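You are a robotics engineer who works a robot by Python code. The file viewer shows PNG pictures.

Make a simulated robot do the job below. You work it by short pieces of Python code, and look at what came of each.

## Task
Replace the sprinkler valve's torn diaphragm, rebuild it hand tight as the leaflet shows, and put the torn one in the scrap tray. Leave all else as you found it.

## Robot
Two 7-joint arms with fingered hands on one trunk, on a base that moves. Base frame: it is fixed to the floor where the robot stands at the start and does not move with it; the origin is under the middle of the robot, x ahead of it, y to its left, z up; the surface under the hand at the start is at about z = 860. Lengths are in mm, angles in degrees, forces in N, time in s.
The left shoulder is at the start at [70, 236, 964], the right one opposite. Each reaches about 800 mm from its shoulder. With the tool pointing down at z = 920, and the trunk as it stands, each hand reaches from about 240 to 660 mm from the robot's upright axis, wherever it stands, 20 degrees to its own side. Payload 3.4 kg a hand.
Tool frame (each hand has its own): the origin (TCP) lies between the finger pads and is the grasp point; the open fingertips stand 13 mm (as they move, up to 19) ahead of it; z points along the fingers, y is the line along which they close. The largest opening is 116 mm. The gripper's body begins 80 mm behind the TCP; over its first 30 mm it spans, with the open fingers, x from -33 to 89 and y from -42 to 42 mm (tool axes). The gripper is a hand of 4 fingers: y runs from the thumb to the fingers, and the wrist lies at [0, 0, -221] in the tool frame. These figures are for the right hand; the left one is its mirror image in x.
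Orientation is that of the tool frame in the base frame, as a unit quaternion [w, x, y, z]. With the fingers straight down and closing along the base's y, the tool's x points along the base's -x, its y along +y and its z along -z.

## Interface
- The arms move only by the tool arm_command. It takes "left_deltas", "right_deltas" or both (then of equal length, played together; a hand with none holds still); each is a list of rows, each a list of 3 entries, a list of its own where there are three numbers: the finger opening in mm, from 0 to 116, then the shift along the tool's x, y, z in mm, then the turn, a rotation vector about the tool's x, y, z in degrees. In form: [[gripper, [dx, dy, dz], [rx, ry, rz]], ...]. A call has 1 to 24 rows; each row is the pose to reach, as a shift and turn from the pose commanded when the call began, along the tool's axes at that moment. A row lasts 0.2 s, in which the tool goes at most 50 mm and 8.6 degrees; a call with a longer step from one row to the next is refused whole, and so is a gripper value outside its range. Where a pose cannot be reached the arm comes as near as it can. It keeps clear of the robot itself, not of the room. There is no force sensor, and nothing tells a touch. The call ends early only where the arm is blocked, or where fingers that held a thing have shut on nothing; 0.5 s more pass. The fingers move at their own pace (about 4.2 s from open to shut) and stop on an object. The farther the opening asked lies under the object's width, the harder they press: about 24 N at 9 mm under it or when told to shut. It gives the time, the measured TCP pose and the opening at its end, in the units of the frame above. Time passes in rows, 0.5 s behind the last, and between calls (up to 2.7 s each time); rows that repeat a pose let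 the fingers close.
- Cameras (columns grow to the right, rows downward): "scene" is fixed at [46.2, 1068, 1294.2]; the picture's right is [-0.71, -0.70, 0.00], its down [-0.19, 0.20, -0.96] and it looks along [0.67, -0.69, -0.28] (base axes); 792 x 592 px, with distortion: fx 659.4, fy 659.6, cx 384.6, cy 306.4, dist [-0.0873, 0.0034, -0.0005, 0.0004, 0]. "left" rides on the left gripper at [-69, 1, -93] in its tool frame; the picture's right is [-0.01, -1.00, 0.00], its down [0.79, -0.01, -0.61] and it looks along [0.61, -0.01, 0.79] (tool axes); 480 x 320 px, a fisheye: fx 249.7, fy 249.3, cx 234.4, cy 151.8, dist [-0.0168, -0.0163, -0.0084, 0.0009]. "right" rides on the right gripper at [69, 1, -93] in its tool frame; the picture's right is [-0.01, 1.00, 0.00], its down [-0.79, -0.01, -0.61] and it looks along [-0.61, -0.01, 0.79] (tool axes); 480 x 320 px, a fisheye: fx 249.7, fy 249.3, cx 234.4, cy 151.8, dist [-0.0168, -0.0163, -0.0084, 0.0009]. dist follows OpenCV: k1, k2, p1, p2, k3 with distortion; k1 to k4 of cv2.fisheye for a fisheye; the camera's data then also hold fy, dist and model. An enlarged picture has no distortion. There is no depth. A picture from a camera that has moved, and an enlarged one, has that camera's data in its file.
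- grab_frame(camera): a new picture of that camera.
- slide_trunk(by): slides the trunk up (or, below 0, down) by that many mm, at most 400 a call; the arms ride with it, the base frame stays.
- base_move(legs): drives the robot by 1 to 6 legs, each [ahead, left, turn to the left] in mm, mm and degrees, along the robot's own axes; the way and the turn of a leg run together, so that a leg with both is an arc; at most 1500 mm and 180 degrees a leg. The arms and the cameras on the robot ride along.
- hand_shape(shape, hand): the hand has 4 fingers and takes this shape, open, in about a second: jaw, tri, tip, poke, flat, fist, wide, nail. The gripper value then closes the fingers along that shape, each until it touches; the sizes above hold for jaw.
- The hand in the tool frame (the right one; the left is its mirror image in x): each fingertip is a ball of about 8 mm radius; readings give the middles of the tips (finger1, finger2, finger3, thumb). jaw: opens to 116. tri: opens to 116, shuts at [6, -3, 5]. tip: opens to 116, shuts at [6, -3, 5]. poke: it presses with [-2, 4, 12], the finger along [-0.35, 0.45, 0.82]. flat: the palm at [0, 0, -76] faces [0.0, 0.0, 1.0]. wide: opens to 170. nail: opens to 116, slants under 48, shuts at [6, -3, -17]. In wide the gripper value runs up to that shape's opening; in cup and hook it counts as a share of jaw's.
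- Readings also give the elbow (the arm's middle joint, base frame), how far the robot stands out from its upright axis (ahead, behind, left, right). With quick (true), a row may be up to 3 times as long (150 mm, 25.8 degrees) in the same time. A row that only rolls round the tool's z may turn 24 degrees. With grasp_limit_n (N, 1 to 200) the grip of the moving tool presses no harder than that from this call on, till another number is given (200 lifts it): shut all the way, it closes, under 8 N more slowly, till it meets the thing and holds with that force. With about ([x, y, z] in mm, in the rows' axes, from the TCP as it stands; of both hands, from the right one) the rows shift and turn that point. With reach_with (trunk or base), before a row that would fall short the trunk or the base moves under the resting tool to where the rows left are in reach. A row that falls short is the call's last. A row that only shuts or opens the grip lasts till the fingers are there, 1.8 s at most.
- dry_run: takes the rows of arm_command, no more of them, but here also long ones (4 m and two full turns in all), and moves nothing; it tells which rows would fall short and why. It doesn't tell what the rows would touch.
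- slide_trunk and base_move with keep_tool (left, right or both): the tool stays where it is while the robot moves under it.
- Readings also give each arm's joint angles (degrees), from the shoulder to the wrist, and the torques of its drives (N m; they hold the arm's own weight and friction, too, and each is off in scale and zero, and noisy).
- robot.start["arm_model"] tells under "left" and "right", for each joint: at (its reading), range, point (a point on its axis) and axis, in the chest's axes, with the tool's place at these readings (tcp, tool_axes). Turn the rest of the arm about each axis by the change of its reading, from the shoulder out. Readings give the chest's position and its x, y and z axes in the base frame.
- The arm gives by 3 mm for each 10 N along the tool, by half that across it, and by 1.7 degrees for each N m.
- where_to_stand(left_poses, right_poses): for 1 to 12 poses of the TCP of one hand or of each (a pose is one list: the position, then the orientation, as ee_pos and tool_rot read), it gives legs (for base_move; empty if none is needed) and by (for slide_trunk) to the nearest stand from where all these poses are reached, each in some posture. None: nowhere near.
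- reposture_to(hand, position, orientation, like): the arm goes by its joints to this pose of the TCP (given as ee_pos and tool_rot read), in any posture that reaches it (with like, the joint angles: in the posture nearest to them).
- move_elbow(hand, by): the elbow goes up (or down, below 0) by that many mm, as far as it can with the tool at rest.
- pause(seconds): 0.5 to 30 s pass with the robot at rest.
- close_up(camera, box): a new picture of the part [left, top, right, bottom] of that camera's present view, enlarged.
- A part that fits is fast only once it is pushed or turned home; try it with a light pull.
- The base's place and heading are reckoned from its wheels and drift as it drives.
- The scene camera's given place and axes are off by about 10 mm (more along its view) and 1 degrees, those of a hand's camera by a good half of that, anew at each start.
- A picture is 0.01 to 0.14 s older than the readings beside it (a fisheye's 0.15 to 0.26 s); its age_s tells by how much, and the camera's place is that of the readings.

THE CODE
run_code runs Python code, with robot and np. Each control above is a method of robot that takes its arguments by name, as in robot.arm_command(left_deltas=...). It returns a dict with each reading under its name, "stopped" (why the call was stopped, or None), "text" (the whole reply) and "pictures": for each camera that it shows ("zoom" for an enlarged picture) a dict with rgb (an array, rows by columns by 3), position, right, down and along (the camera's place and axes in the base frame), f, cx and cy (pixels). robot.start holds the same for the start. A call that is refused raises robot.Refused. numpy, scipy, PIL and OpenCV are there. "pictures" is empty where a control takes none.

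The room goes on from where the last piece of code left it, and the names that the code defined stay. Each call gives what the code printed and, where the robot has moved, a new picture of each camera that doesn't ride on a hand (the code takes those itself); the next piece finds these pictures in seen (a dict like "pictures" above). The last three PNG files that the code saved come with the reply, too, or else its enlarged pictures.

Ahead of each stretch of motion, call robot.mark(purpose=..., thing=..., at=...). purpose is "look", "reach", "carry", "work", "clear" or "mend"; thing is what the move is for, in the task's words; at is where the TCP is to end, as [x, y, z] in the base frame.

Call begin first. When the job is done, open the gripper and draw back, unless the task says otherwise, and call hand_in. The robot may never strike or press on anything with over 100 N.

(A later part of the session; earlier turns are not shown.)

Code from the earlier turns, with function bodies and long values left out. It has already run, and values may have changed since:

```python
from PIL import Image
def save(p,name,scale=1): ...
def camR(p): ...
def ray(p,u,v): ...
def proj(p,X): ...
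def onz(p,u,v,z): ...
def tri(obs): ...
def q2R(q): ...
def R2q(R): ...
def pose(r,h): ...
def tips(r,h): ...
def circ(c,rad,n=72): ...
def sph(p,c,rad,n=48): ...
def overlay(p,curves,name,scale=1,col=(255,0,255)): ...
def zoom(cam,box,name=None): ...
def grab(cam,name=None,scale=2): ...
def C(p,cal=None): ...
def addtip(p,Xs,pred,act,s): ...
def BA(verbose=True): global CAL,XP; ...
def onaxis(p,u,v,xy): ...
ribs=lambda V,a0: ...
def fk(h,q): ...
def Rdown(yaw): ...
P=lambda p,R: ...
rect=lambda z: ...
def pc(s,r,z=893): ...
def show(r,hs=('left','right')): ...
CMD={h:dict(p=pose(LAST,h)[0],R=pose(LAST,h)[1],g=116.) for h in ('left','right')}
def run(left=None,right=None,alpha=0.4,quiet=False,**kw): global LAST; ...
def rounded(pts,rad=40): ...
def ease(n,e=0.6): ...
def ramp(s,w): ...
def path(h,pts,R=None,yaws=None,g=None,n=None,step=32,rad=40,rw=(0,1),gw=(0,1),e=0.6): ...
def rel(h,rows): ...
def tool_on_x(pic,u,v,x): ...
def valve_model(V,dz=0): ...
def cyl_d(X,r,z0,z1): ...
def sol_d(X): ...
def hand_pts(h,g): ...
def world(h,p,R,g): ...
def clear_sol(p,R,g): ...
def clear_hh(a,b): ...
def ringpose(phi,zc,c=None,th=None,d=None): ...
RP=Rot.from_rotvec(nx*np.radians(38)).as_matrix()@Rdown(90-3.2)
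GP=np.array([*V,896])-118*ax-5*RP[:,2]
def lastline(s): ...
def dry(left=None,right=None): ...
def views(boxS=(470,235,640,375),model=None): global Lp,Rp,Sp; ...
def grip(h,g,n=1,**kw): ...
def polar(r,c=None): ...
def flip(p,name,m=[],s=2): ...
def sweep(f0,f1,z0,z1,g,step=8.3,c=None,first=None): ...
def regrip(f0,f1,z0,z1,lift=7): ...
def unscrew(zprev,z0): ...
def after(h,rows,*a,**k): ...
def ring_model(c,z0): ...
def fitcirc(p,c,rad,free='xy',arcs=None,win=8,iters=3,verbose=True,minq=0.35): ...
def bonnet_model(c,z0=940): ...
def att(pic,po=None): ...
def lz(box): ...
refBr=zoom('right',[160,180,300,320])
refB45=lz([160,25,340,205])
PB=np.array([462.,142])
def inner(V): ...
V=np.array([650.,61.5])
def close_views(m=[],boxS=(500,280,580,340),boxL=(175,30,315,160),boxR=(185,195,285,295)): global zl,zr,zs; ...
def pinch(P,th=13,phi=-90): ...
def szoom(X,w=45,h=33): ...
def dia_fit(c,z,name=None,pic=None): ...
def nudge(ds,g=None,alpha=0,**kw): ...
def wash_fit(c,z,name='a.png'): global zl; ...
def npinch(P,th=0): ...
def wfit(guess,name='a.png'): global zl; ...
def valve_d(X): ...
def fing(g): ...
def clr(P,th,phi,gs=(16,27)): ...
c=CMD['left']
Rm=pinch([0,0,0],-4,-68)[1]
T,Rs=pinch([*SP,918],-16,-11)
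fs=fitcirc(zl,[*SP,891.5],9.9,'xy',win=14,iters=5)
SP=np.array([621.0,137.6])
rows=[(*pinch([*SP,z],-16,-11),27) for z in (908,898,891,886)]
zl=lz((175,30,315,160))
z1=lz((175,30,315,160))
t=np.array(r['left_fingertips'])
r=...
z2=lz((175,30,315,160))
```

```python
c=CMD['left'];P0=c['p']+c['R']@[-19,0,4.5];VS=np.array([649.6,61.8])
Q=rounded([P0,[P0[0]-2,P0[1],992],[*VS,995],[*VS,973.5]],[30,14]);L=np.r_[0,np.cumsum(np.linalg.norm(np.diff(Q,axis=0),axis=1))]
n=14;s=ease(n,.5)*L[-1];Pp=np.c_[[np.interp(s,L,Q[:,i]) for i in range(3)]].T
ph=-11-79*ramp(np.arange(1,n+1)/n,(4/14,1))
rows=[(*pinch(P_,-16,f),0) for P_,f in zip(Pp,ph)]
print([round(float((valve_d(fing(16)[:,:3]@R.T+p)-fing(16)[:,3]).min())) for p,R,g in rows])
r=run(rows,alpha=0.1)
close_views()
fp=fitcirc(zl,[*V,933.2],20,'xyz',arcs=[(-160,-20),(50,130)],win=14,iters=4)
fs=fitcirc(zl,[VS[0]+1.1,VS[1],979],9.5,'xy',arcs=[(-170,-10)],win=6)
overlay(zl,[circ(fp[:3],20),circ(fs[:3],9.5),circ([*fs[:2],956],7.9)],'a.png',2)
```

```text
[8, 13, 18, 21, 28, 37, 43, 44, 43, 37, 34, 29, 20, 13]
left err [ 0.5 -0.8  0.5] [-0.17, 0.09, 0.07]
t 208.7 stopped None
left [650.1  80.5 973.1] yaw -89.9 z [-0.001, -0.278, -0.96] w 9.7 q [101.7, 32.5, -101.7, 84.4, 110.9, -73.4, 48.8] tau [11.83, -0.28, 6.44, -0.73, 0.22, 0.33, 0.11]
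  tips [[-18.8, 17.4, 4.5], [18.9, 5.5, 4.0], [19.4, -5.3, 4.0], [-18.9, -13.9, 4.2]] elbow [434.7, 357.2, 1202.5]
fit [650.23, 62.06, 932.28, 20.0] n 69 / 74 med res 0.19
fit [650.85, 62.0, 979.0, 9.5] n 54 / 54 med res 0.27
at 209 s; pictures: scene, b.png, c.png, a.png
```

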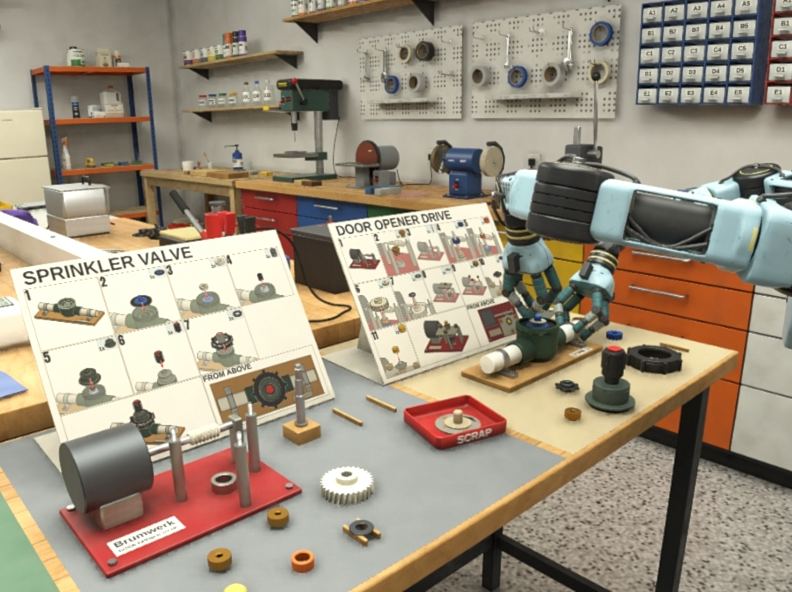

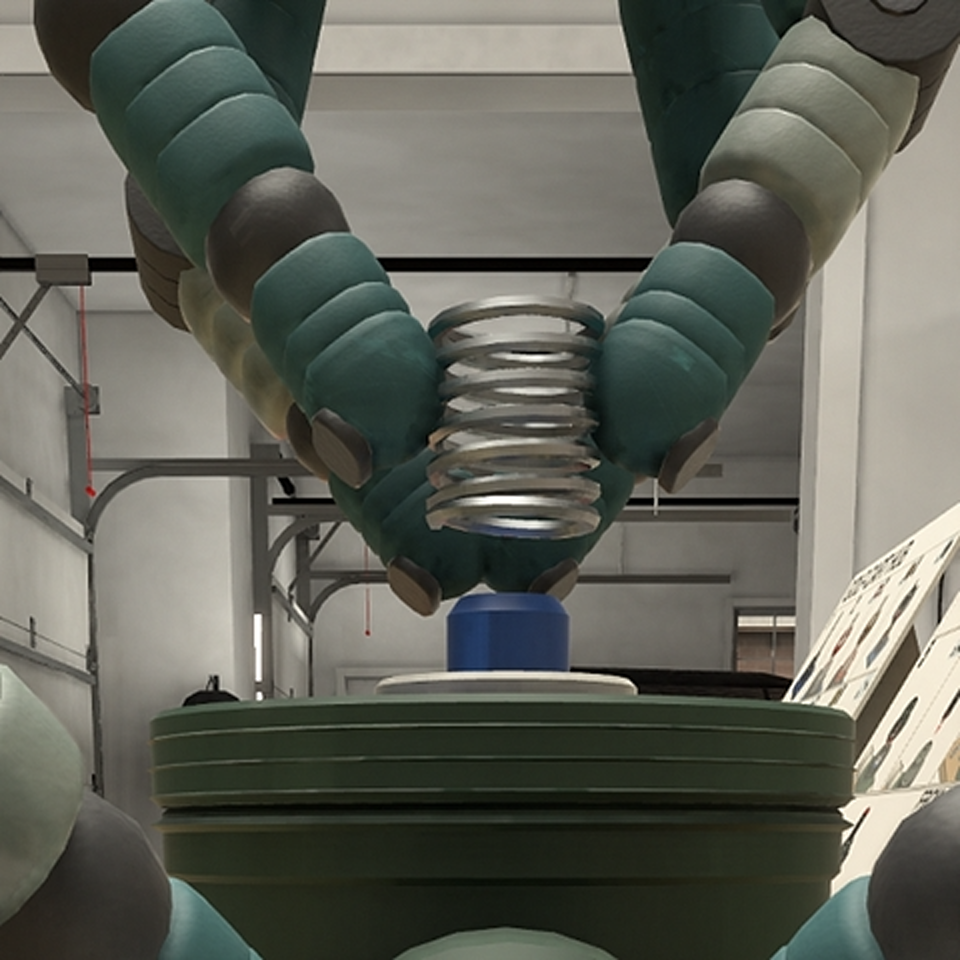

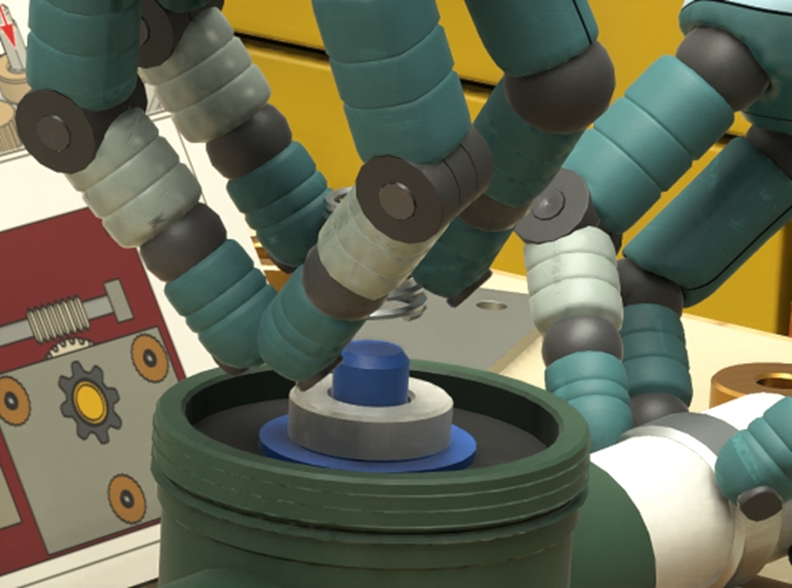

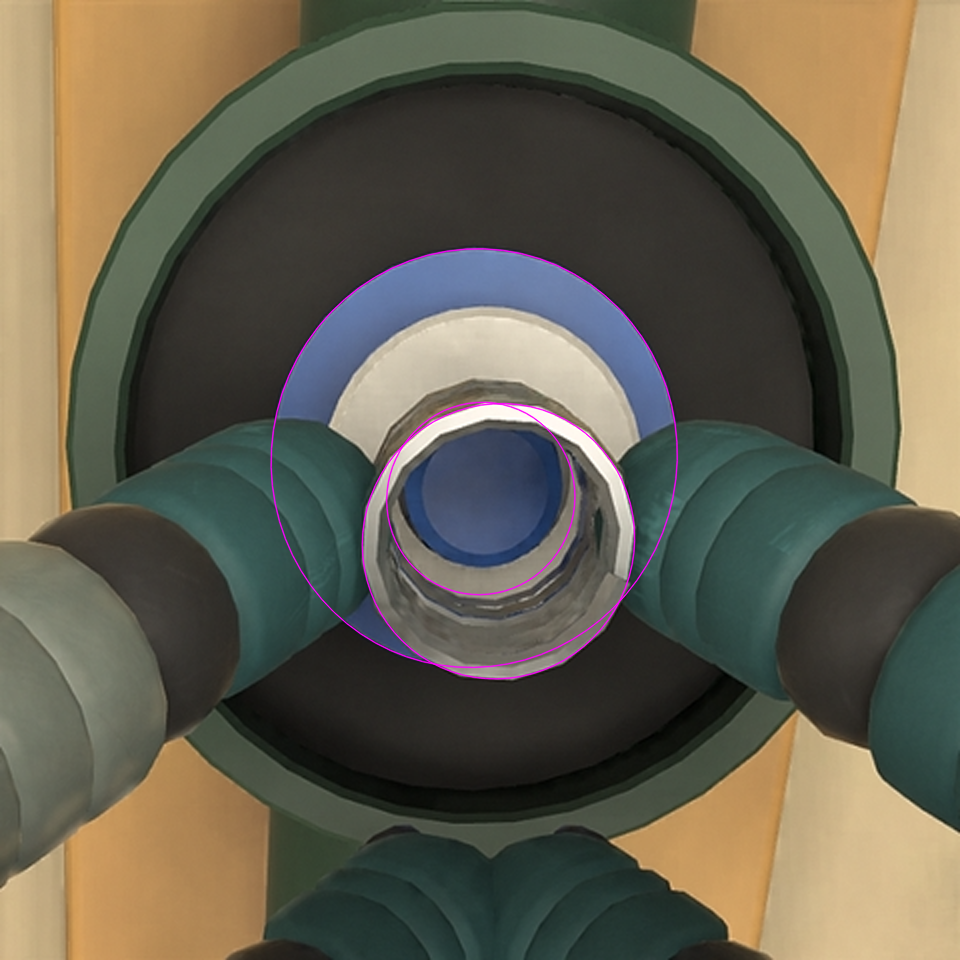

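```python
r=nudge([[-.7,0,-4],[-.9,0,-8],[-.9,0,-11.5],[-.9,0,-14]])
close_views()
```

```text
left err [ 0.  -1.5  1.1] [-0.0, 0.25, 0.12]
t 211.0 stopped None
left [648.8  79.7 959.7] yaw -89.9 z [-0.004, -0.276, -0.961] w 9.7 q [101.6, 32.5, -104.0, 85.2, 110.9, -70.9, 48.8] tau [11.24, 0.4, 5.64, -0.88, 0.27, -0.03, 0.07]
  tips [[-18.8, 17.4, 4.5], [18.9, 5.5, 4.0], [19.4, -5.3, 4.0], [-18.9, -13.9, 4.2]] elbow [432.4, 355.0, 1205.1]
at 211 s; pictures: scene, a.png, b.png, c.png
```

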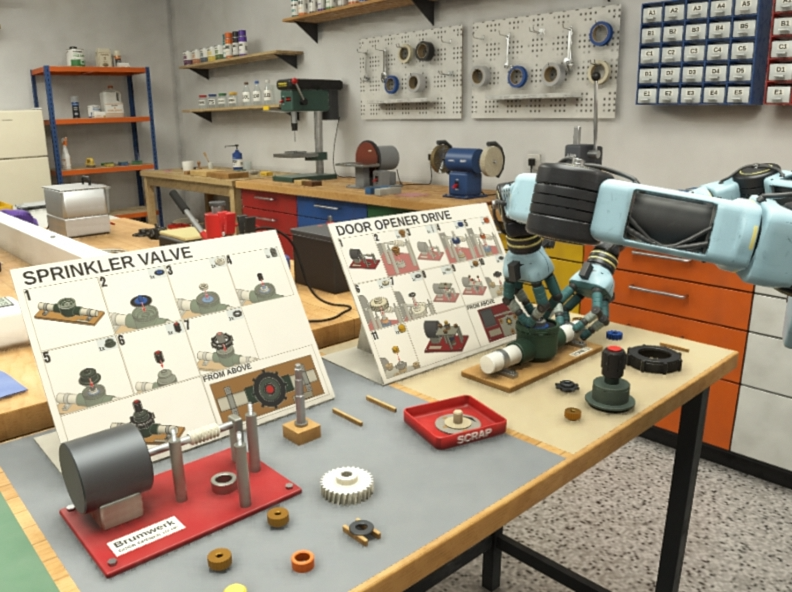

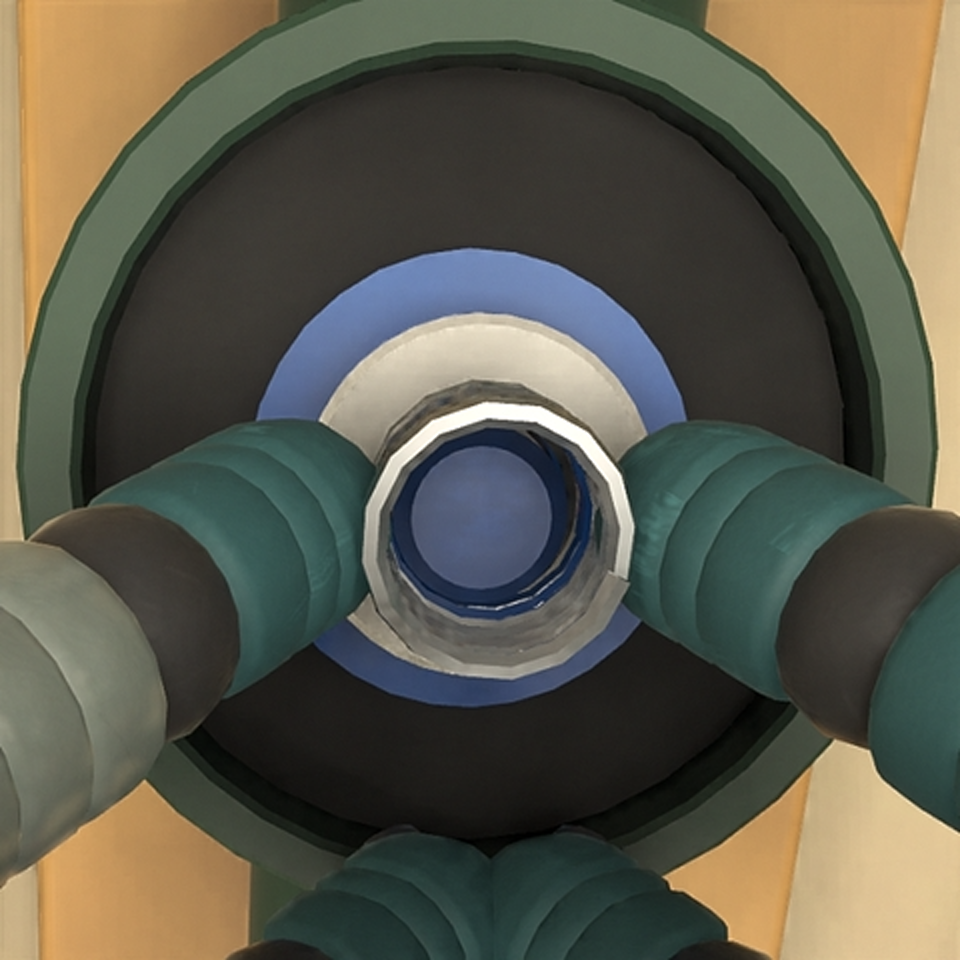

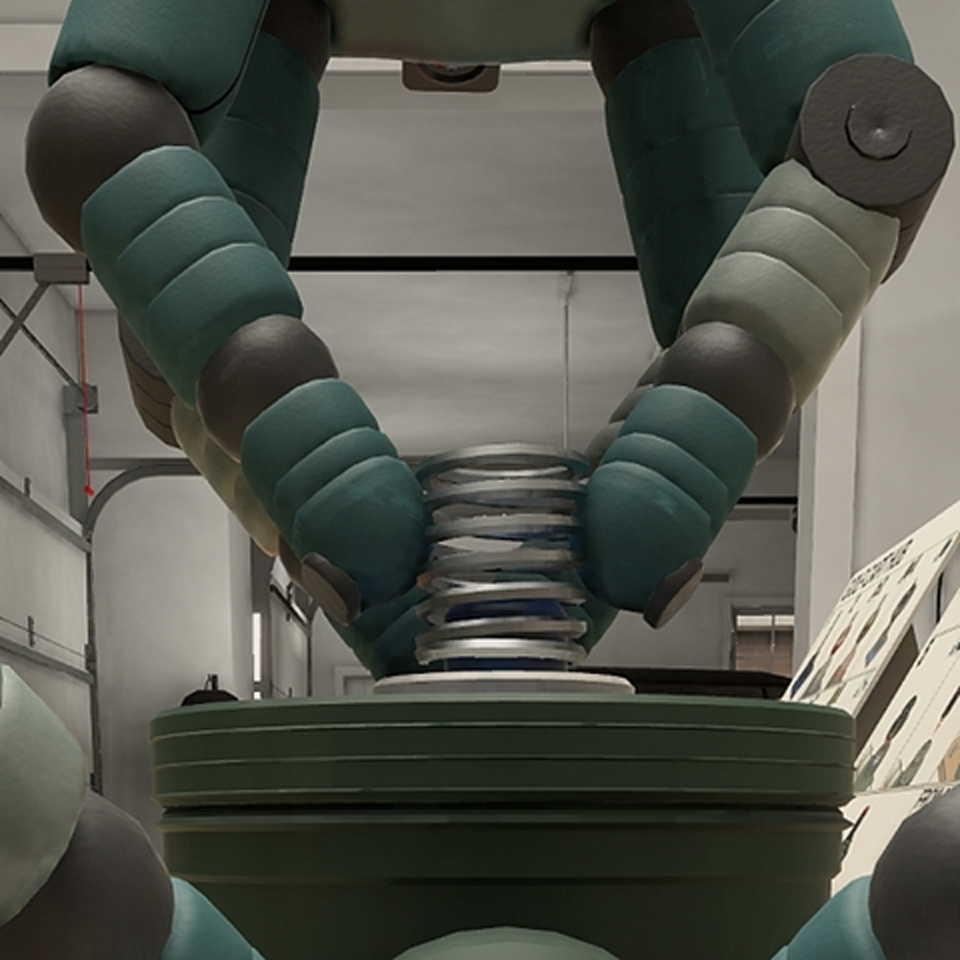

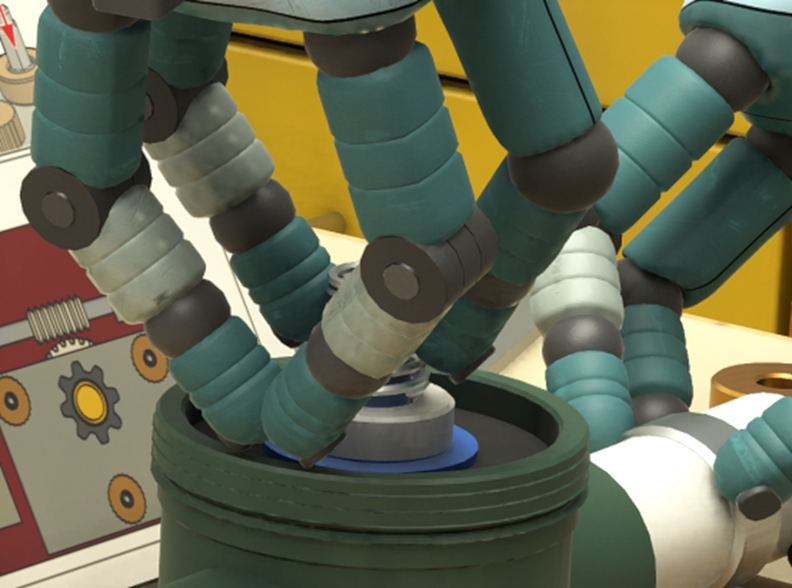

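```python
robot.mark(purpose='clear',thing='spring',at=CMD['left']['p'].tolist())
c=CMD['left']
r=run([(c['p']+[.3,0,1.2],c['R'],22),(c['p']+[.3,0,1.2],c['R'],36)],alpha=0,grasp_limit_n=200)
t=np.array(r['left_fingertips'])
if t[0,1]-t[3,1]-16>30:
    robot.mark(purpose='reach',thing='valve bonnet',at=[*PB,889.5])
    c=CMD['left']
    rows=path('left',[[*c['p'][:2],1022],[*PB,1012],[*PB,905]],R=Rdown(-90),g=68,n=14,rad=[25,32],rw=(.1,.55),gw=(.05,.45))
    r=run(rows,alpha=0.1)
zl=lz([160,25,340,205])
f=fitcirc(zl,[*PB,868.5],38.9,'xyz',arcs=[(-180,0)],win=14,iters=4)
f2=fitcirc(zl,[*f[:2],f[2]+25],29,'xyz',arcs=[(-40,10),(170,220)],win=5)
overlay(zl,[circ(f[:3],f[3]),circ(f2[:3],29)],'a.png',2)
flip(zoom('right',(185,195,285,295)),'b.png');save(zoom('scene',[505,295,575,345]),'c.png')
```

```text
left err [ 0.4  0.5 -1.2] [-0.16, 0.28, 0.28]
t 212.7 stopped None
left [649.4  81.7 958.6] yaw -89.7 z [-0.003, -0.279, -0.96] w 34.9 q [101.5, 32.5, -103.9, 85.0, 111.0, -71.0, 48.6] tau [12.24, 0.22, 6.55, -1.03, 0.28, 0.24, 0.08]
  tips [[-18.7, 26.0, 4.7], [19.5, 26.5, 5.3], [19.2, -24.3, 5.3], [-19.1, -26.8, 4.4]] elbow [432.4, 355.0, 1205.1]
left err [ 0.6  1.6 -2. ] [-0.0, 0.32, 0.16]
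t 216.1 stopped None
left [462.6 143.6 903. ] yaw -89.8 z [-0.006, -0.0, -1.0] w 68.0 q [109.6, 48.9, -117.0, 132.4, 91.6, -72.7, 80.4] tau [8.39, -0.01, 5.17, -0.04, 0.09, 0.16, 0.09]
  tips [[-19.2, 42.8, 5.1], [18.8, 40.9, 5.0], [19.4, -41.9, 4.8], [-19.5, -41.9, 4.8]] elbow [384.7, 425.6, 1216.0]
fit [461.1, 140.84, 869.95, 38.9] n 60 / 60 med res 0.50
fit [460.85, 142.09, 895.9, 29.0] n 30 / 34 med res 0.20
at 216 s; pictures: scene, a.png, b.png, c.png
```

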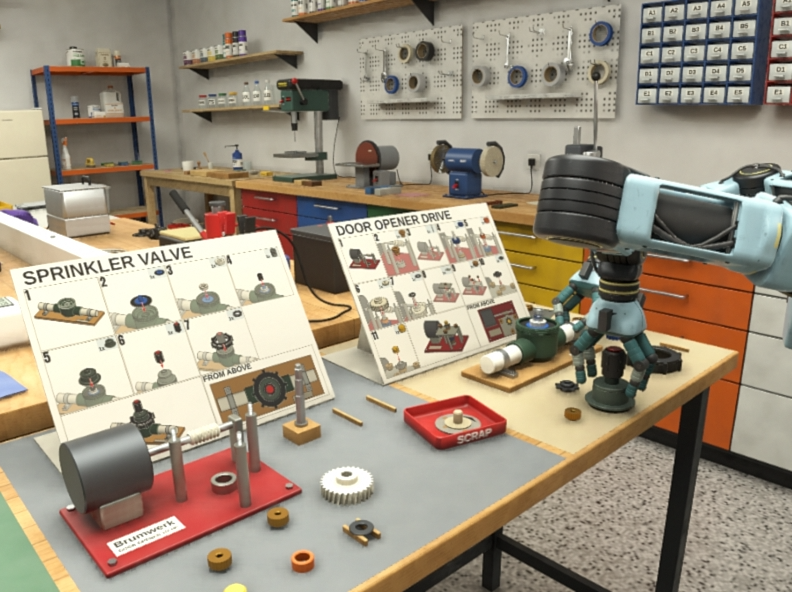

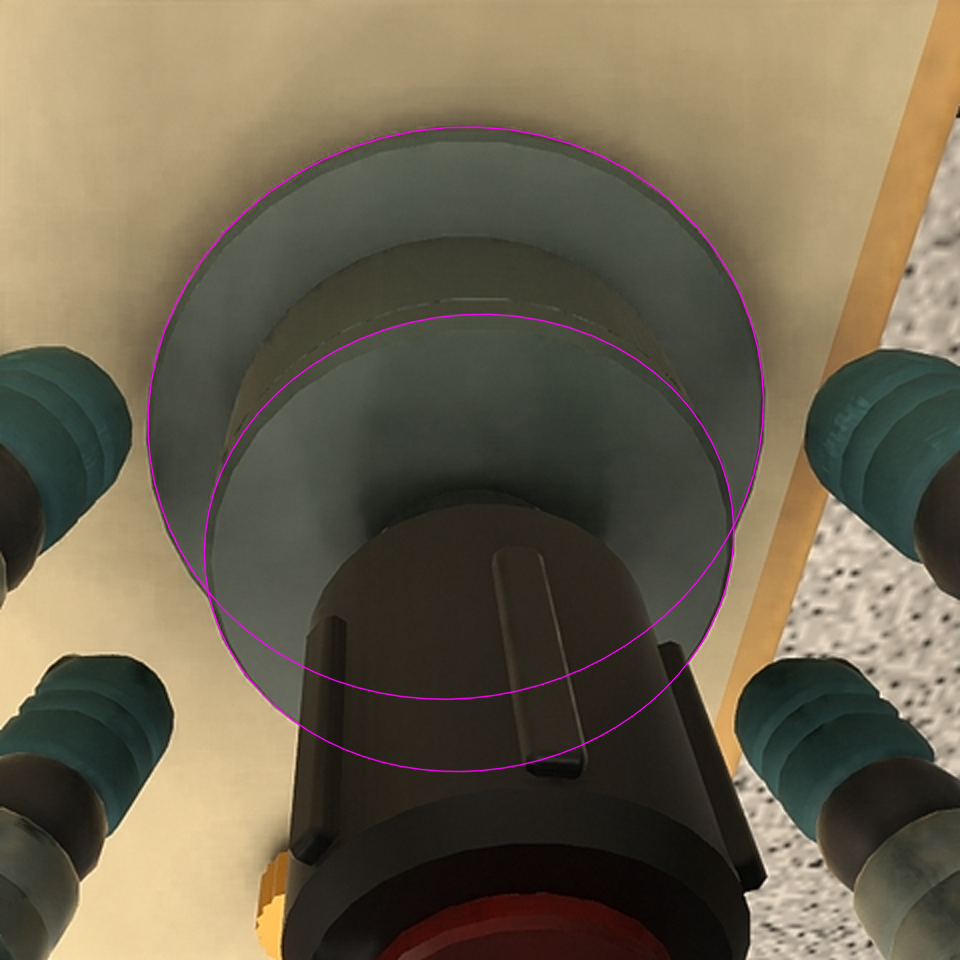

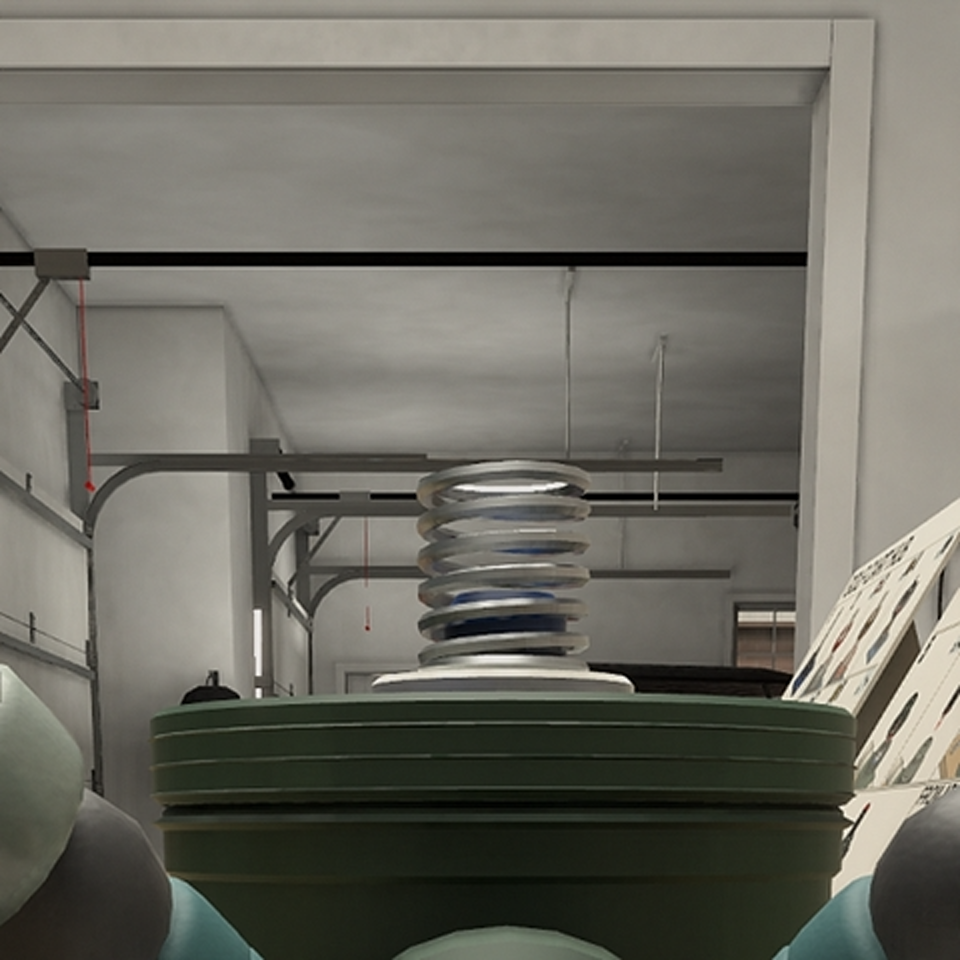

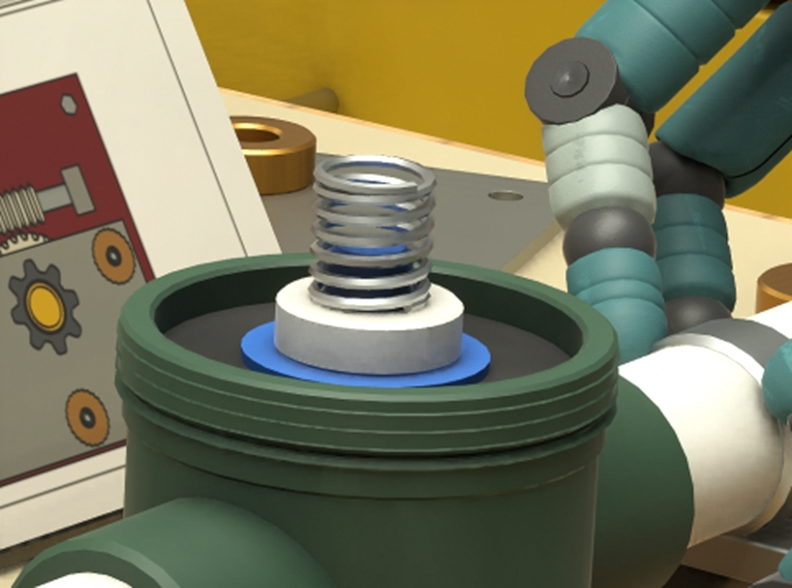

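```python
G=np.array([461.,142.1,891.3])
rows=[(G+[0,0,dz],Rdown(-90),g) for dz,g in ((7,62),(1.5,56),(0,56))]+[(G,Rdown(-90),38)]
r=run(rows,alpha=0)
if not r['stopped'] and 40.5<r['left_gripper_width']<50:
    robot.mark(purpose='carry',thing='valve bonnet onto the body',at=[*V,963])
    r=run(path('left',[[*G[:2],1020],[*V,1028],[*V,1004]],n=14,rad=[60,18]),alpha=0.1)
zl=lz([160,25,340,205]);zr=zoom('right',[160,180,300,320]);zs=zoom('scene',[490,265,590,345])
Image.fromarray(np.hstack([overlay(refB45,[],None),overlay(zl,[],None)])).save('a.png');flip(zr,'b.png');save(zs,'c.png')
```

```text
left err [-1.2 -0.8 -1.2] [-0.0, 0.32, 0.16]
t 218.5 stopped None
left [459.8 141.3 890.1] yaw -89.8 z [-0.006, -0.0, -1.0] w 42.0 q [107.9, 48.2, -118.0, 132.3, 89.2, -71.4, 81.5] tau [8.31, -0.4, 5.7, -0.17, 0.12, 0.07, 0.06]
  tips [[-19.0, 28.2, 4.3], [18.5, 28.1, 4.5], [19.3, -29.5, 4.0], [-19.3, -27.7, 3.8]] elbow [387.5, 424.4, 1213.3]
left err [ 0.3 -1.7 -0.1] [-0.0, 0.32, 0.16]
t 222.0 stopped None
left [ 650.3   59.8 1003.9] yaw -89.8 z [-0.006, -0.0, -1.0] w 42.0 q [108.0, 17.7, -104.4, 74.8, 108.9, -86.5, 54.6] tau [12.95, 1.49, 6.28, -1.54, 0.07, 0.15, 0.1]
  tips [[-19.0, 28.2, 4.3], [18.5, 28.1, 4.5], [19.3, -29.5, 4.0], [-19.3, -27.7, 3.8]] elbow [451.7, 293.9, 1236.1]
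at 222 s; pictures: scene, a.png, b.png, c.png
```

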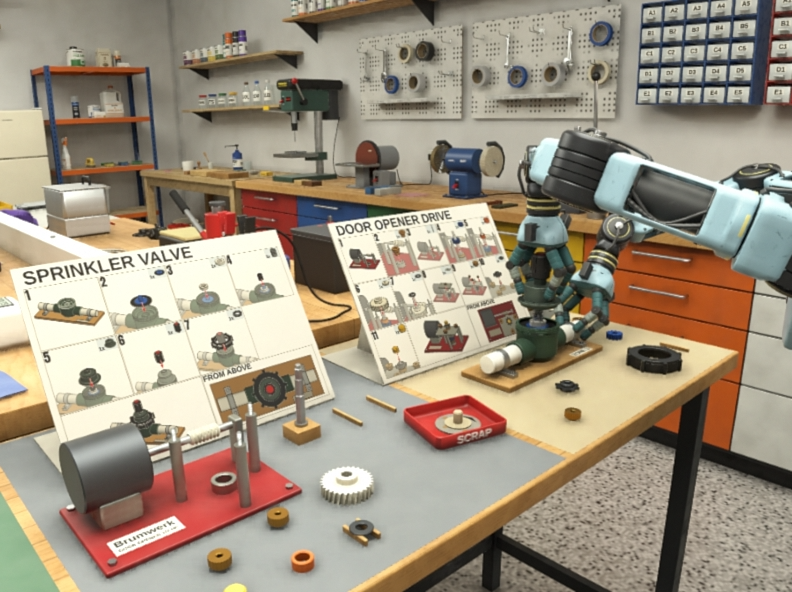

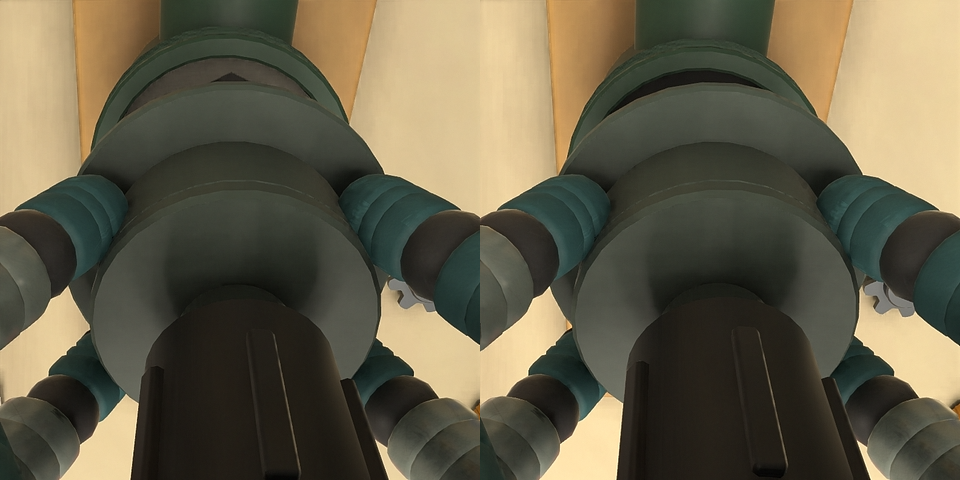

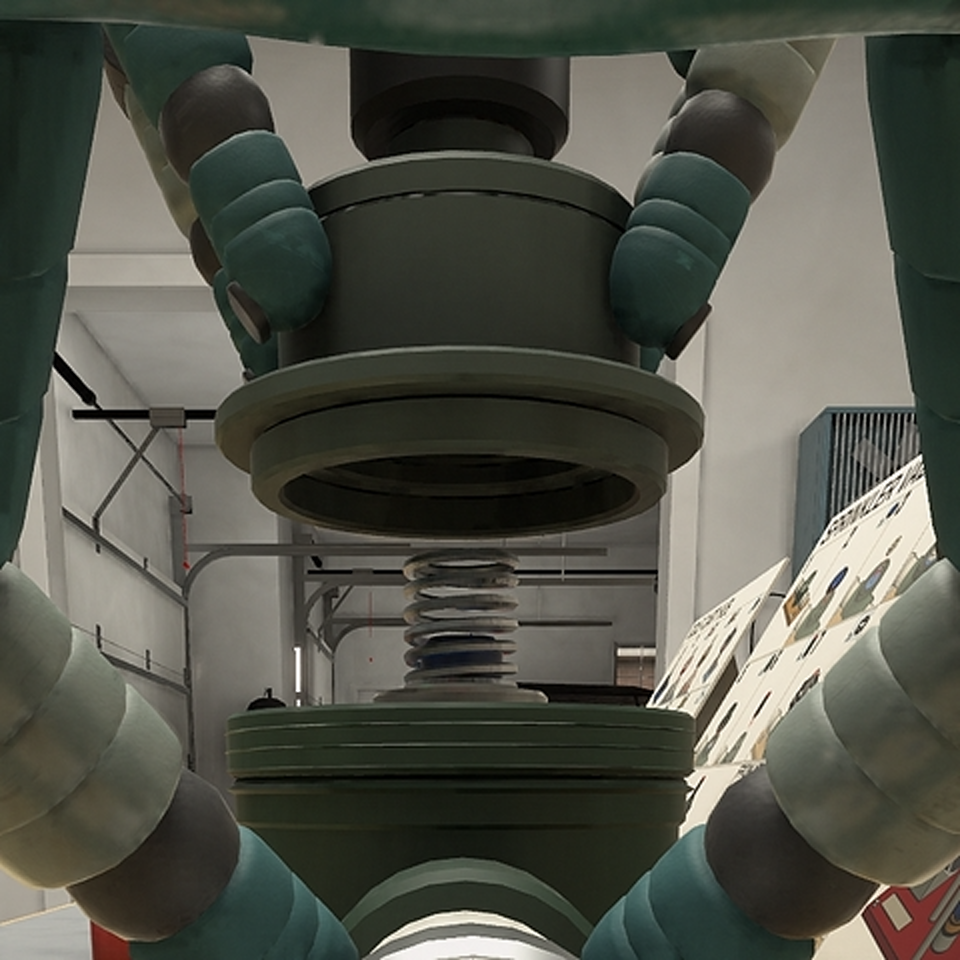

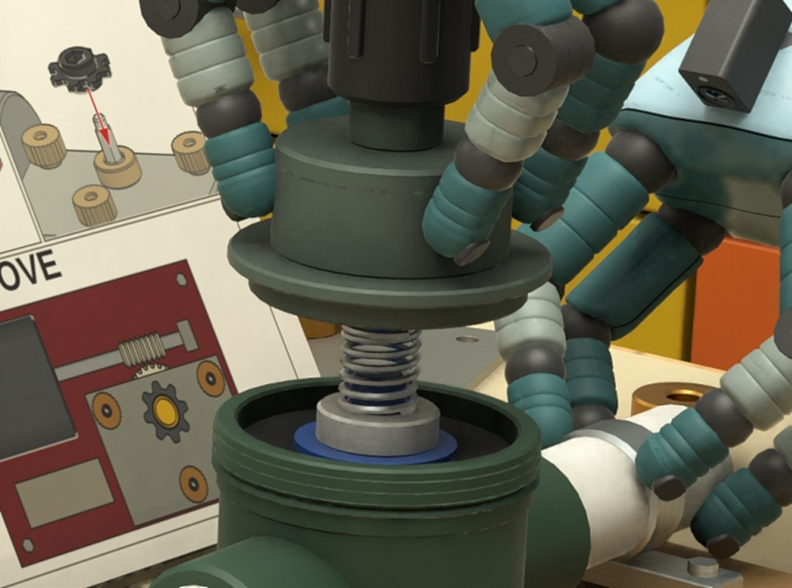

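```python
r=nudge([[0,1.8,-8],[0,1.9,-18],[0,1.9,-26],[0,1.9,-30]])
zl=lz([160,25,340,205]);zr=zoom('right',[160,180,300,320]);zs=zoom('scene',[490,265,590,345])
save(zl,'a.png',2);flip(zr,'b.png');save(zs,'c.png')
```

```text
left err [0.5 0.5 0. ] [-0.0, 0.29, 0.15]
t 223.4 stopped None
left [650.5  63.7 974. ] yaw -89.8 z [-0.006, -0.0, -1.0] w 42.0 q [106.2, 18.4, -106.9, 76.6, 107.8, -82.7, 55.0] tau [13.26, 1.35, 6.47, -1.75, 0.14, 0.11, 0.07]
  tips [[-19.0, 28.2, 4.3], [18.5, 28.1, 4.5], [19.3, -29.5, 4.0], [-19.3, -27.7, 3.8]] elbow [450.5, 296.0, 1228.7]
at 223 s; pictures: scene, a.png, b.png, c.png
```

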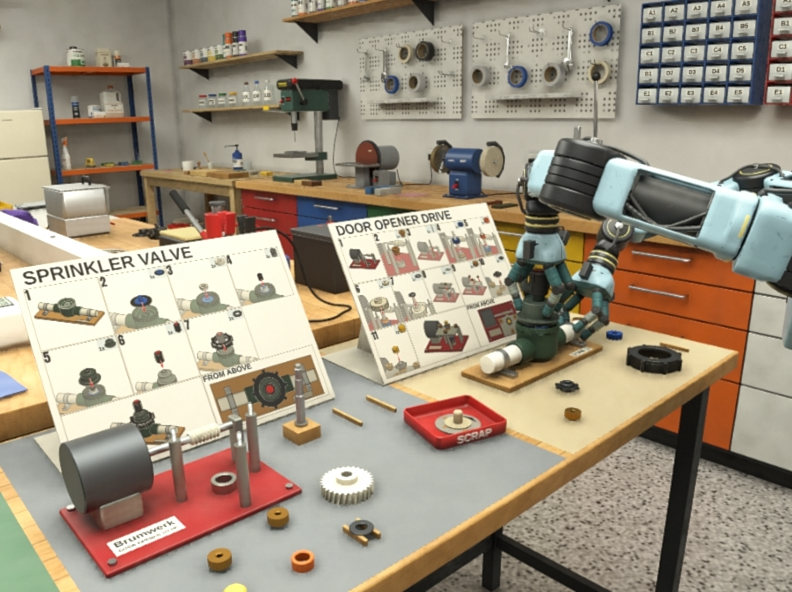

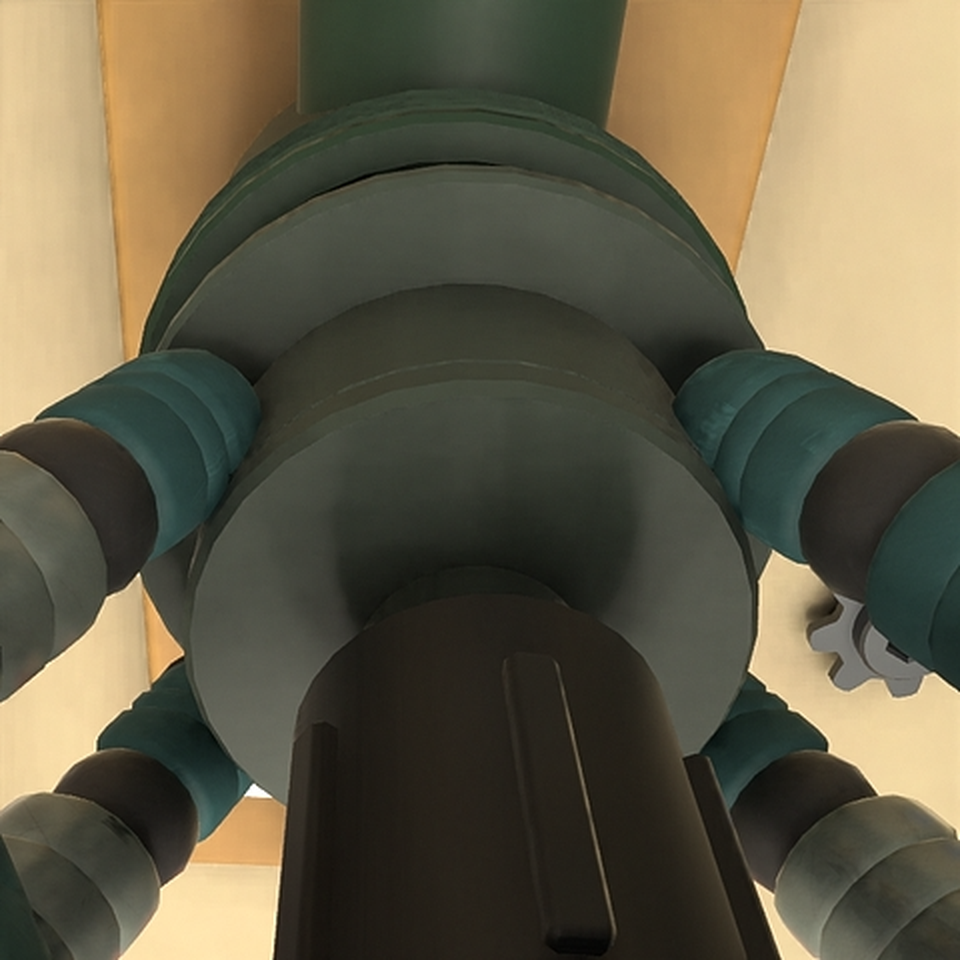

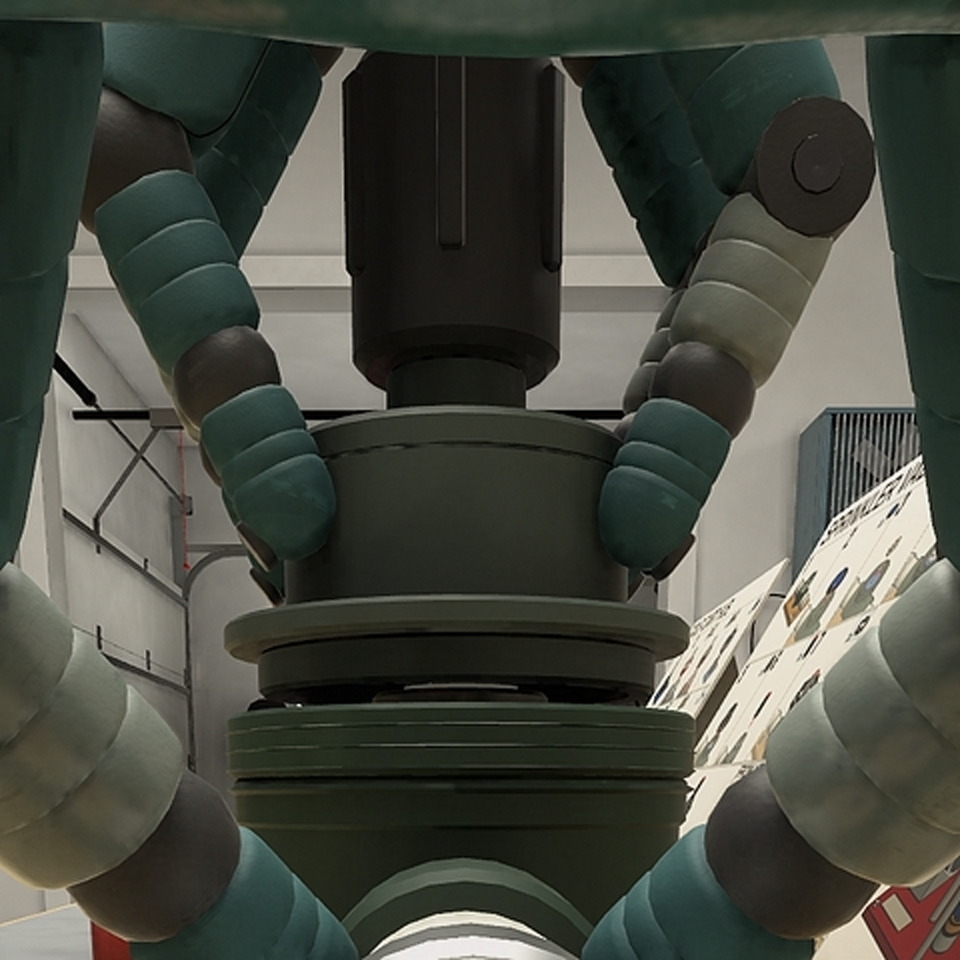

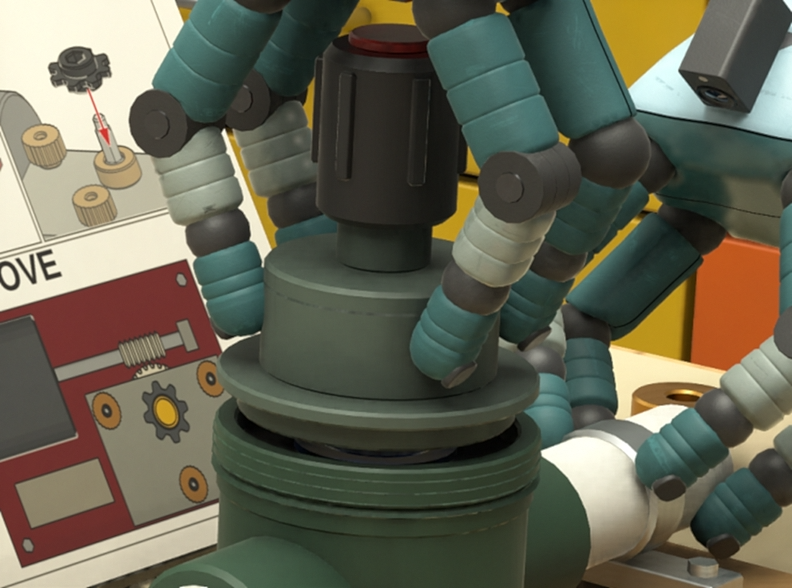

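```python
r=nudge([[.6,-1,-2],[.6,-1,-5],[.6,-1,-9],[.6,-1,-11.5]])
zl=lz([160,25,340,205]);zr=zoom('right',[160,180,300,320]);zs=zoom('scene',[490,265,590,345])
Image.fromarray(np.hstack([overlay(C(refBr),[],None)[::-1,::-1],overlay(C(zr),[],None)[::-1,::-1]])).resize((1440,720)).save('b.png');save(zs,'c.png')
zRg=szoom([480,-76,872],50,36);overlay(C(zRg),ring_model([480,-76],859),'a.png')
```

```text
left err [-1.5 -0.8  1.3] [0.0, 0.13, 0.15]
t 224.9 stopped None
left [649.1  61.4 963.8] yaw -89.8 z [-0.003, -0.0, -1.0] w 42.4 q [105.1, 18.1, -107.2, 76.6, 106.9, -81.7, 55.3] tau [11.85, 0.09, 5.58, -1.43, 0.31, -0.06, 0.06]
  tips [[-19.0, 28.2, 4.3], [18.5, 28.1, 4.5], [19.3, -29.5, 4.0], [-19.3, -27.7, 3.8]] elbow [453.5, 294.1, 1223.7]
at 225 s; pictures: scene, b.png, c.png, a.png
```

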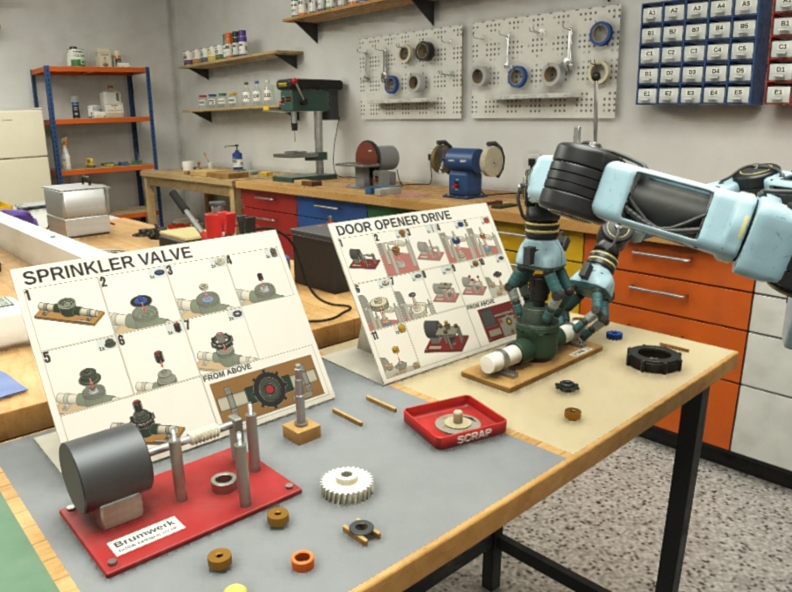

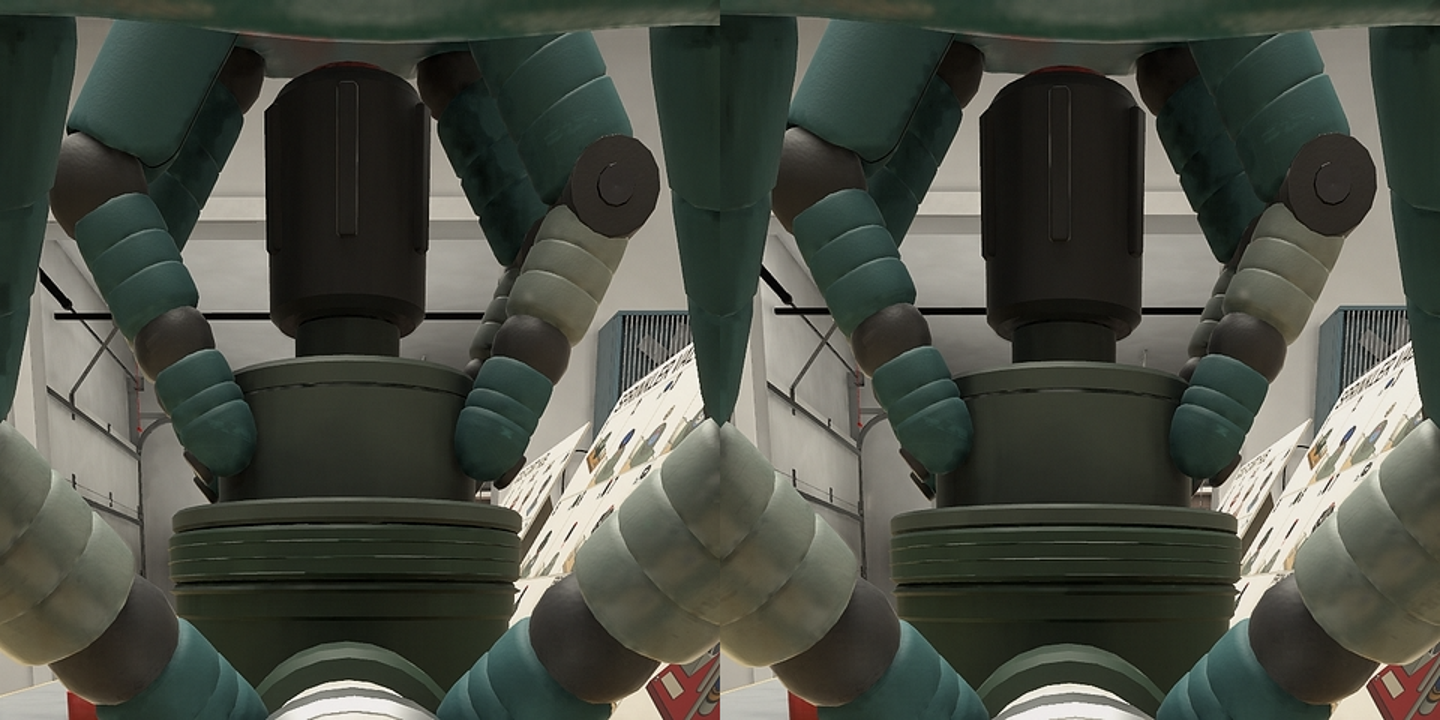

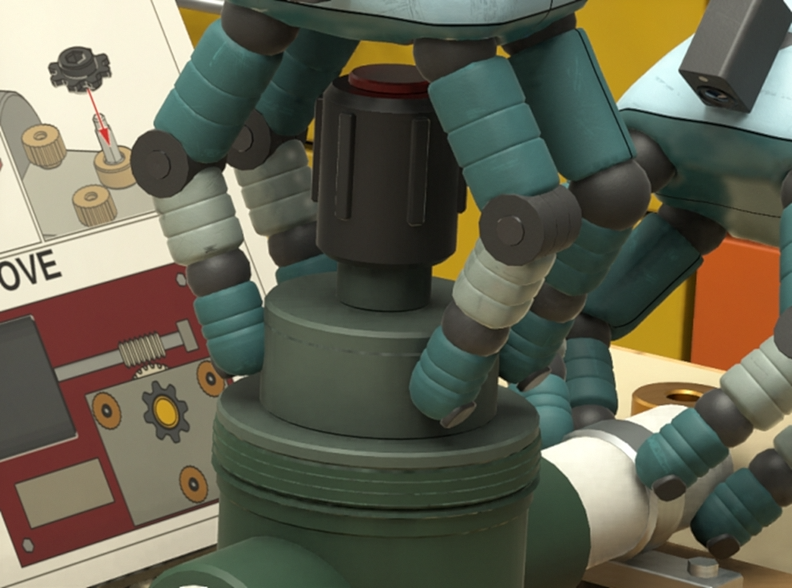

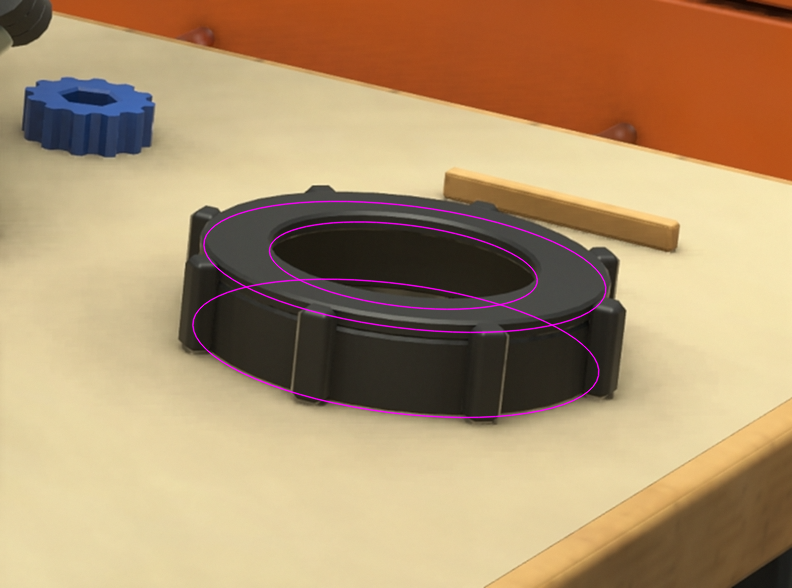

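```python
robot.mark(purpose='clear',thing='valve bonnet',at=[*V,1075])
r=grip('left',64,quiet=True)
if r['left_gripper_width']>58:
    RC=np.array([480.,-77]);c=CMD['left']
    robot.mark(purpose='reach',thing='valve ring nut',at=[*RC,882])
    rows=path('left',[[*c['p'][:2],1082],[*RC,1050],[*RC,912]],yaws=(-90,-45),g=104,n=16,rad=[28,85],rw=(.3,.85),gw=(.1,.6))
    print([float(clear_sol(*x).round(0)) for x in rows],[float(clear_hh(x,(GP,RP,27)).round(0)) for x in rows])
    r=run(rows,alpha=0.1)
zl=lz([145,10,355,220])
fi=fitcirc(zl,[*RC,880.5],30.5,'xyz',win=16,iters=4)
overlay(zl,[circ(fi[:3],fi[3]),circ(fi[:3],45)]+[np.array([[fi[0]+rr*np.cos(np.radians(a)),fi[1]+rr*np.sin(np.radians(a)),fi[2]] for rr in (44,54)]) for a in range(0,360,45)],'a.png',2)
```

```text
left err [ 0.7  0.1 -0.3] [0.0, 0.13, 0.15]
[6.0, 16.0, 19.0, 26.0, 43.0, 33.0, 28.0, 41.0, 65.0, 92.0, 115.0, 120.0, 121.0, 118.0, 117.0, 117.0] [88.0, 99.0, 113.0, 123.0, 132.0, 116.0, 98.0, 83.0, 74.0, 63.0, 56.0, 42.0, 30.0, 29.0, 29.0, 28.0]
left err [-2.1 -1.4 -0.2] [0.26, 0.02, -0.28]
t 230.4 stopped None
left [477.9 -78.4 911.8] yaw -45.3 z [-0.0, 0.004, -1.0] w 102.1 q [112.1, -1.5, -113.4, 97.4, 111.0, -65.3, 134.6] tau [9.77, 3.25, 5.6, -1.67, 0.04, 0.16, 0.09]
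  tips [[-18.9, 59.6, 4.0], [18.7, 60.2, 4.1], [19.3, -59.6, 5.3], [-18.5, -59.8, 3.8]] elbow [448.6, 200.6, 1255.1]
fit [480.75, -74.74, 880.77, 30.5] n 120 / 120 med res 0.34
at 230 s; pictures: scene, a.png
```

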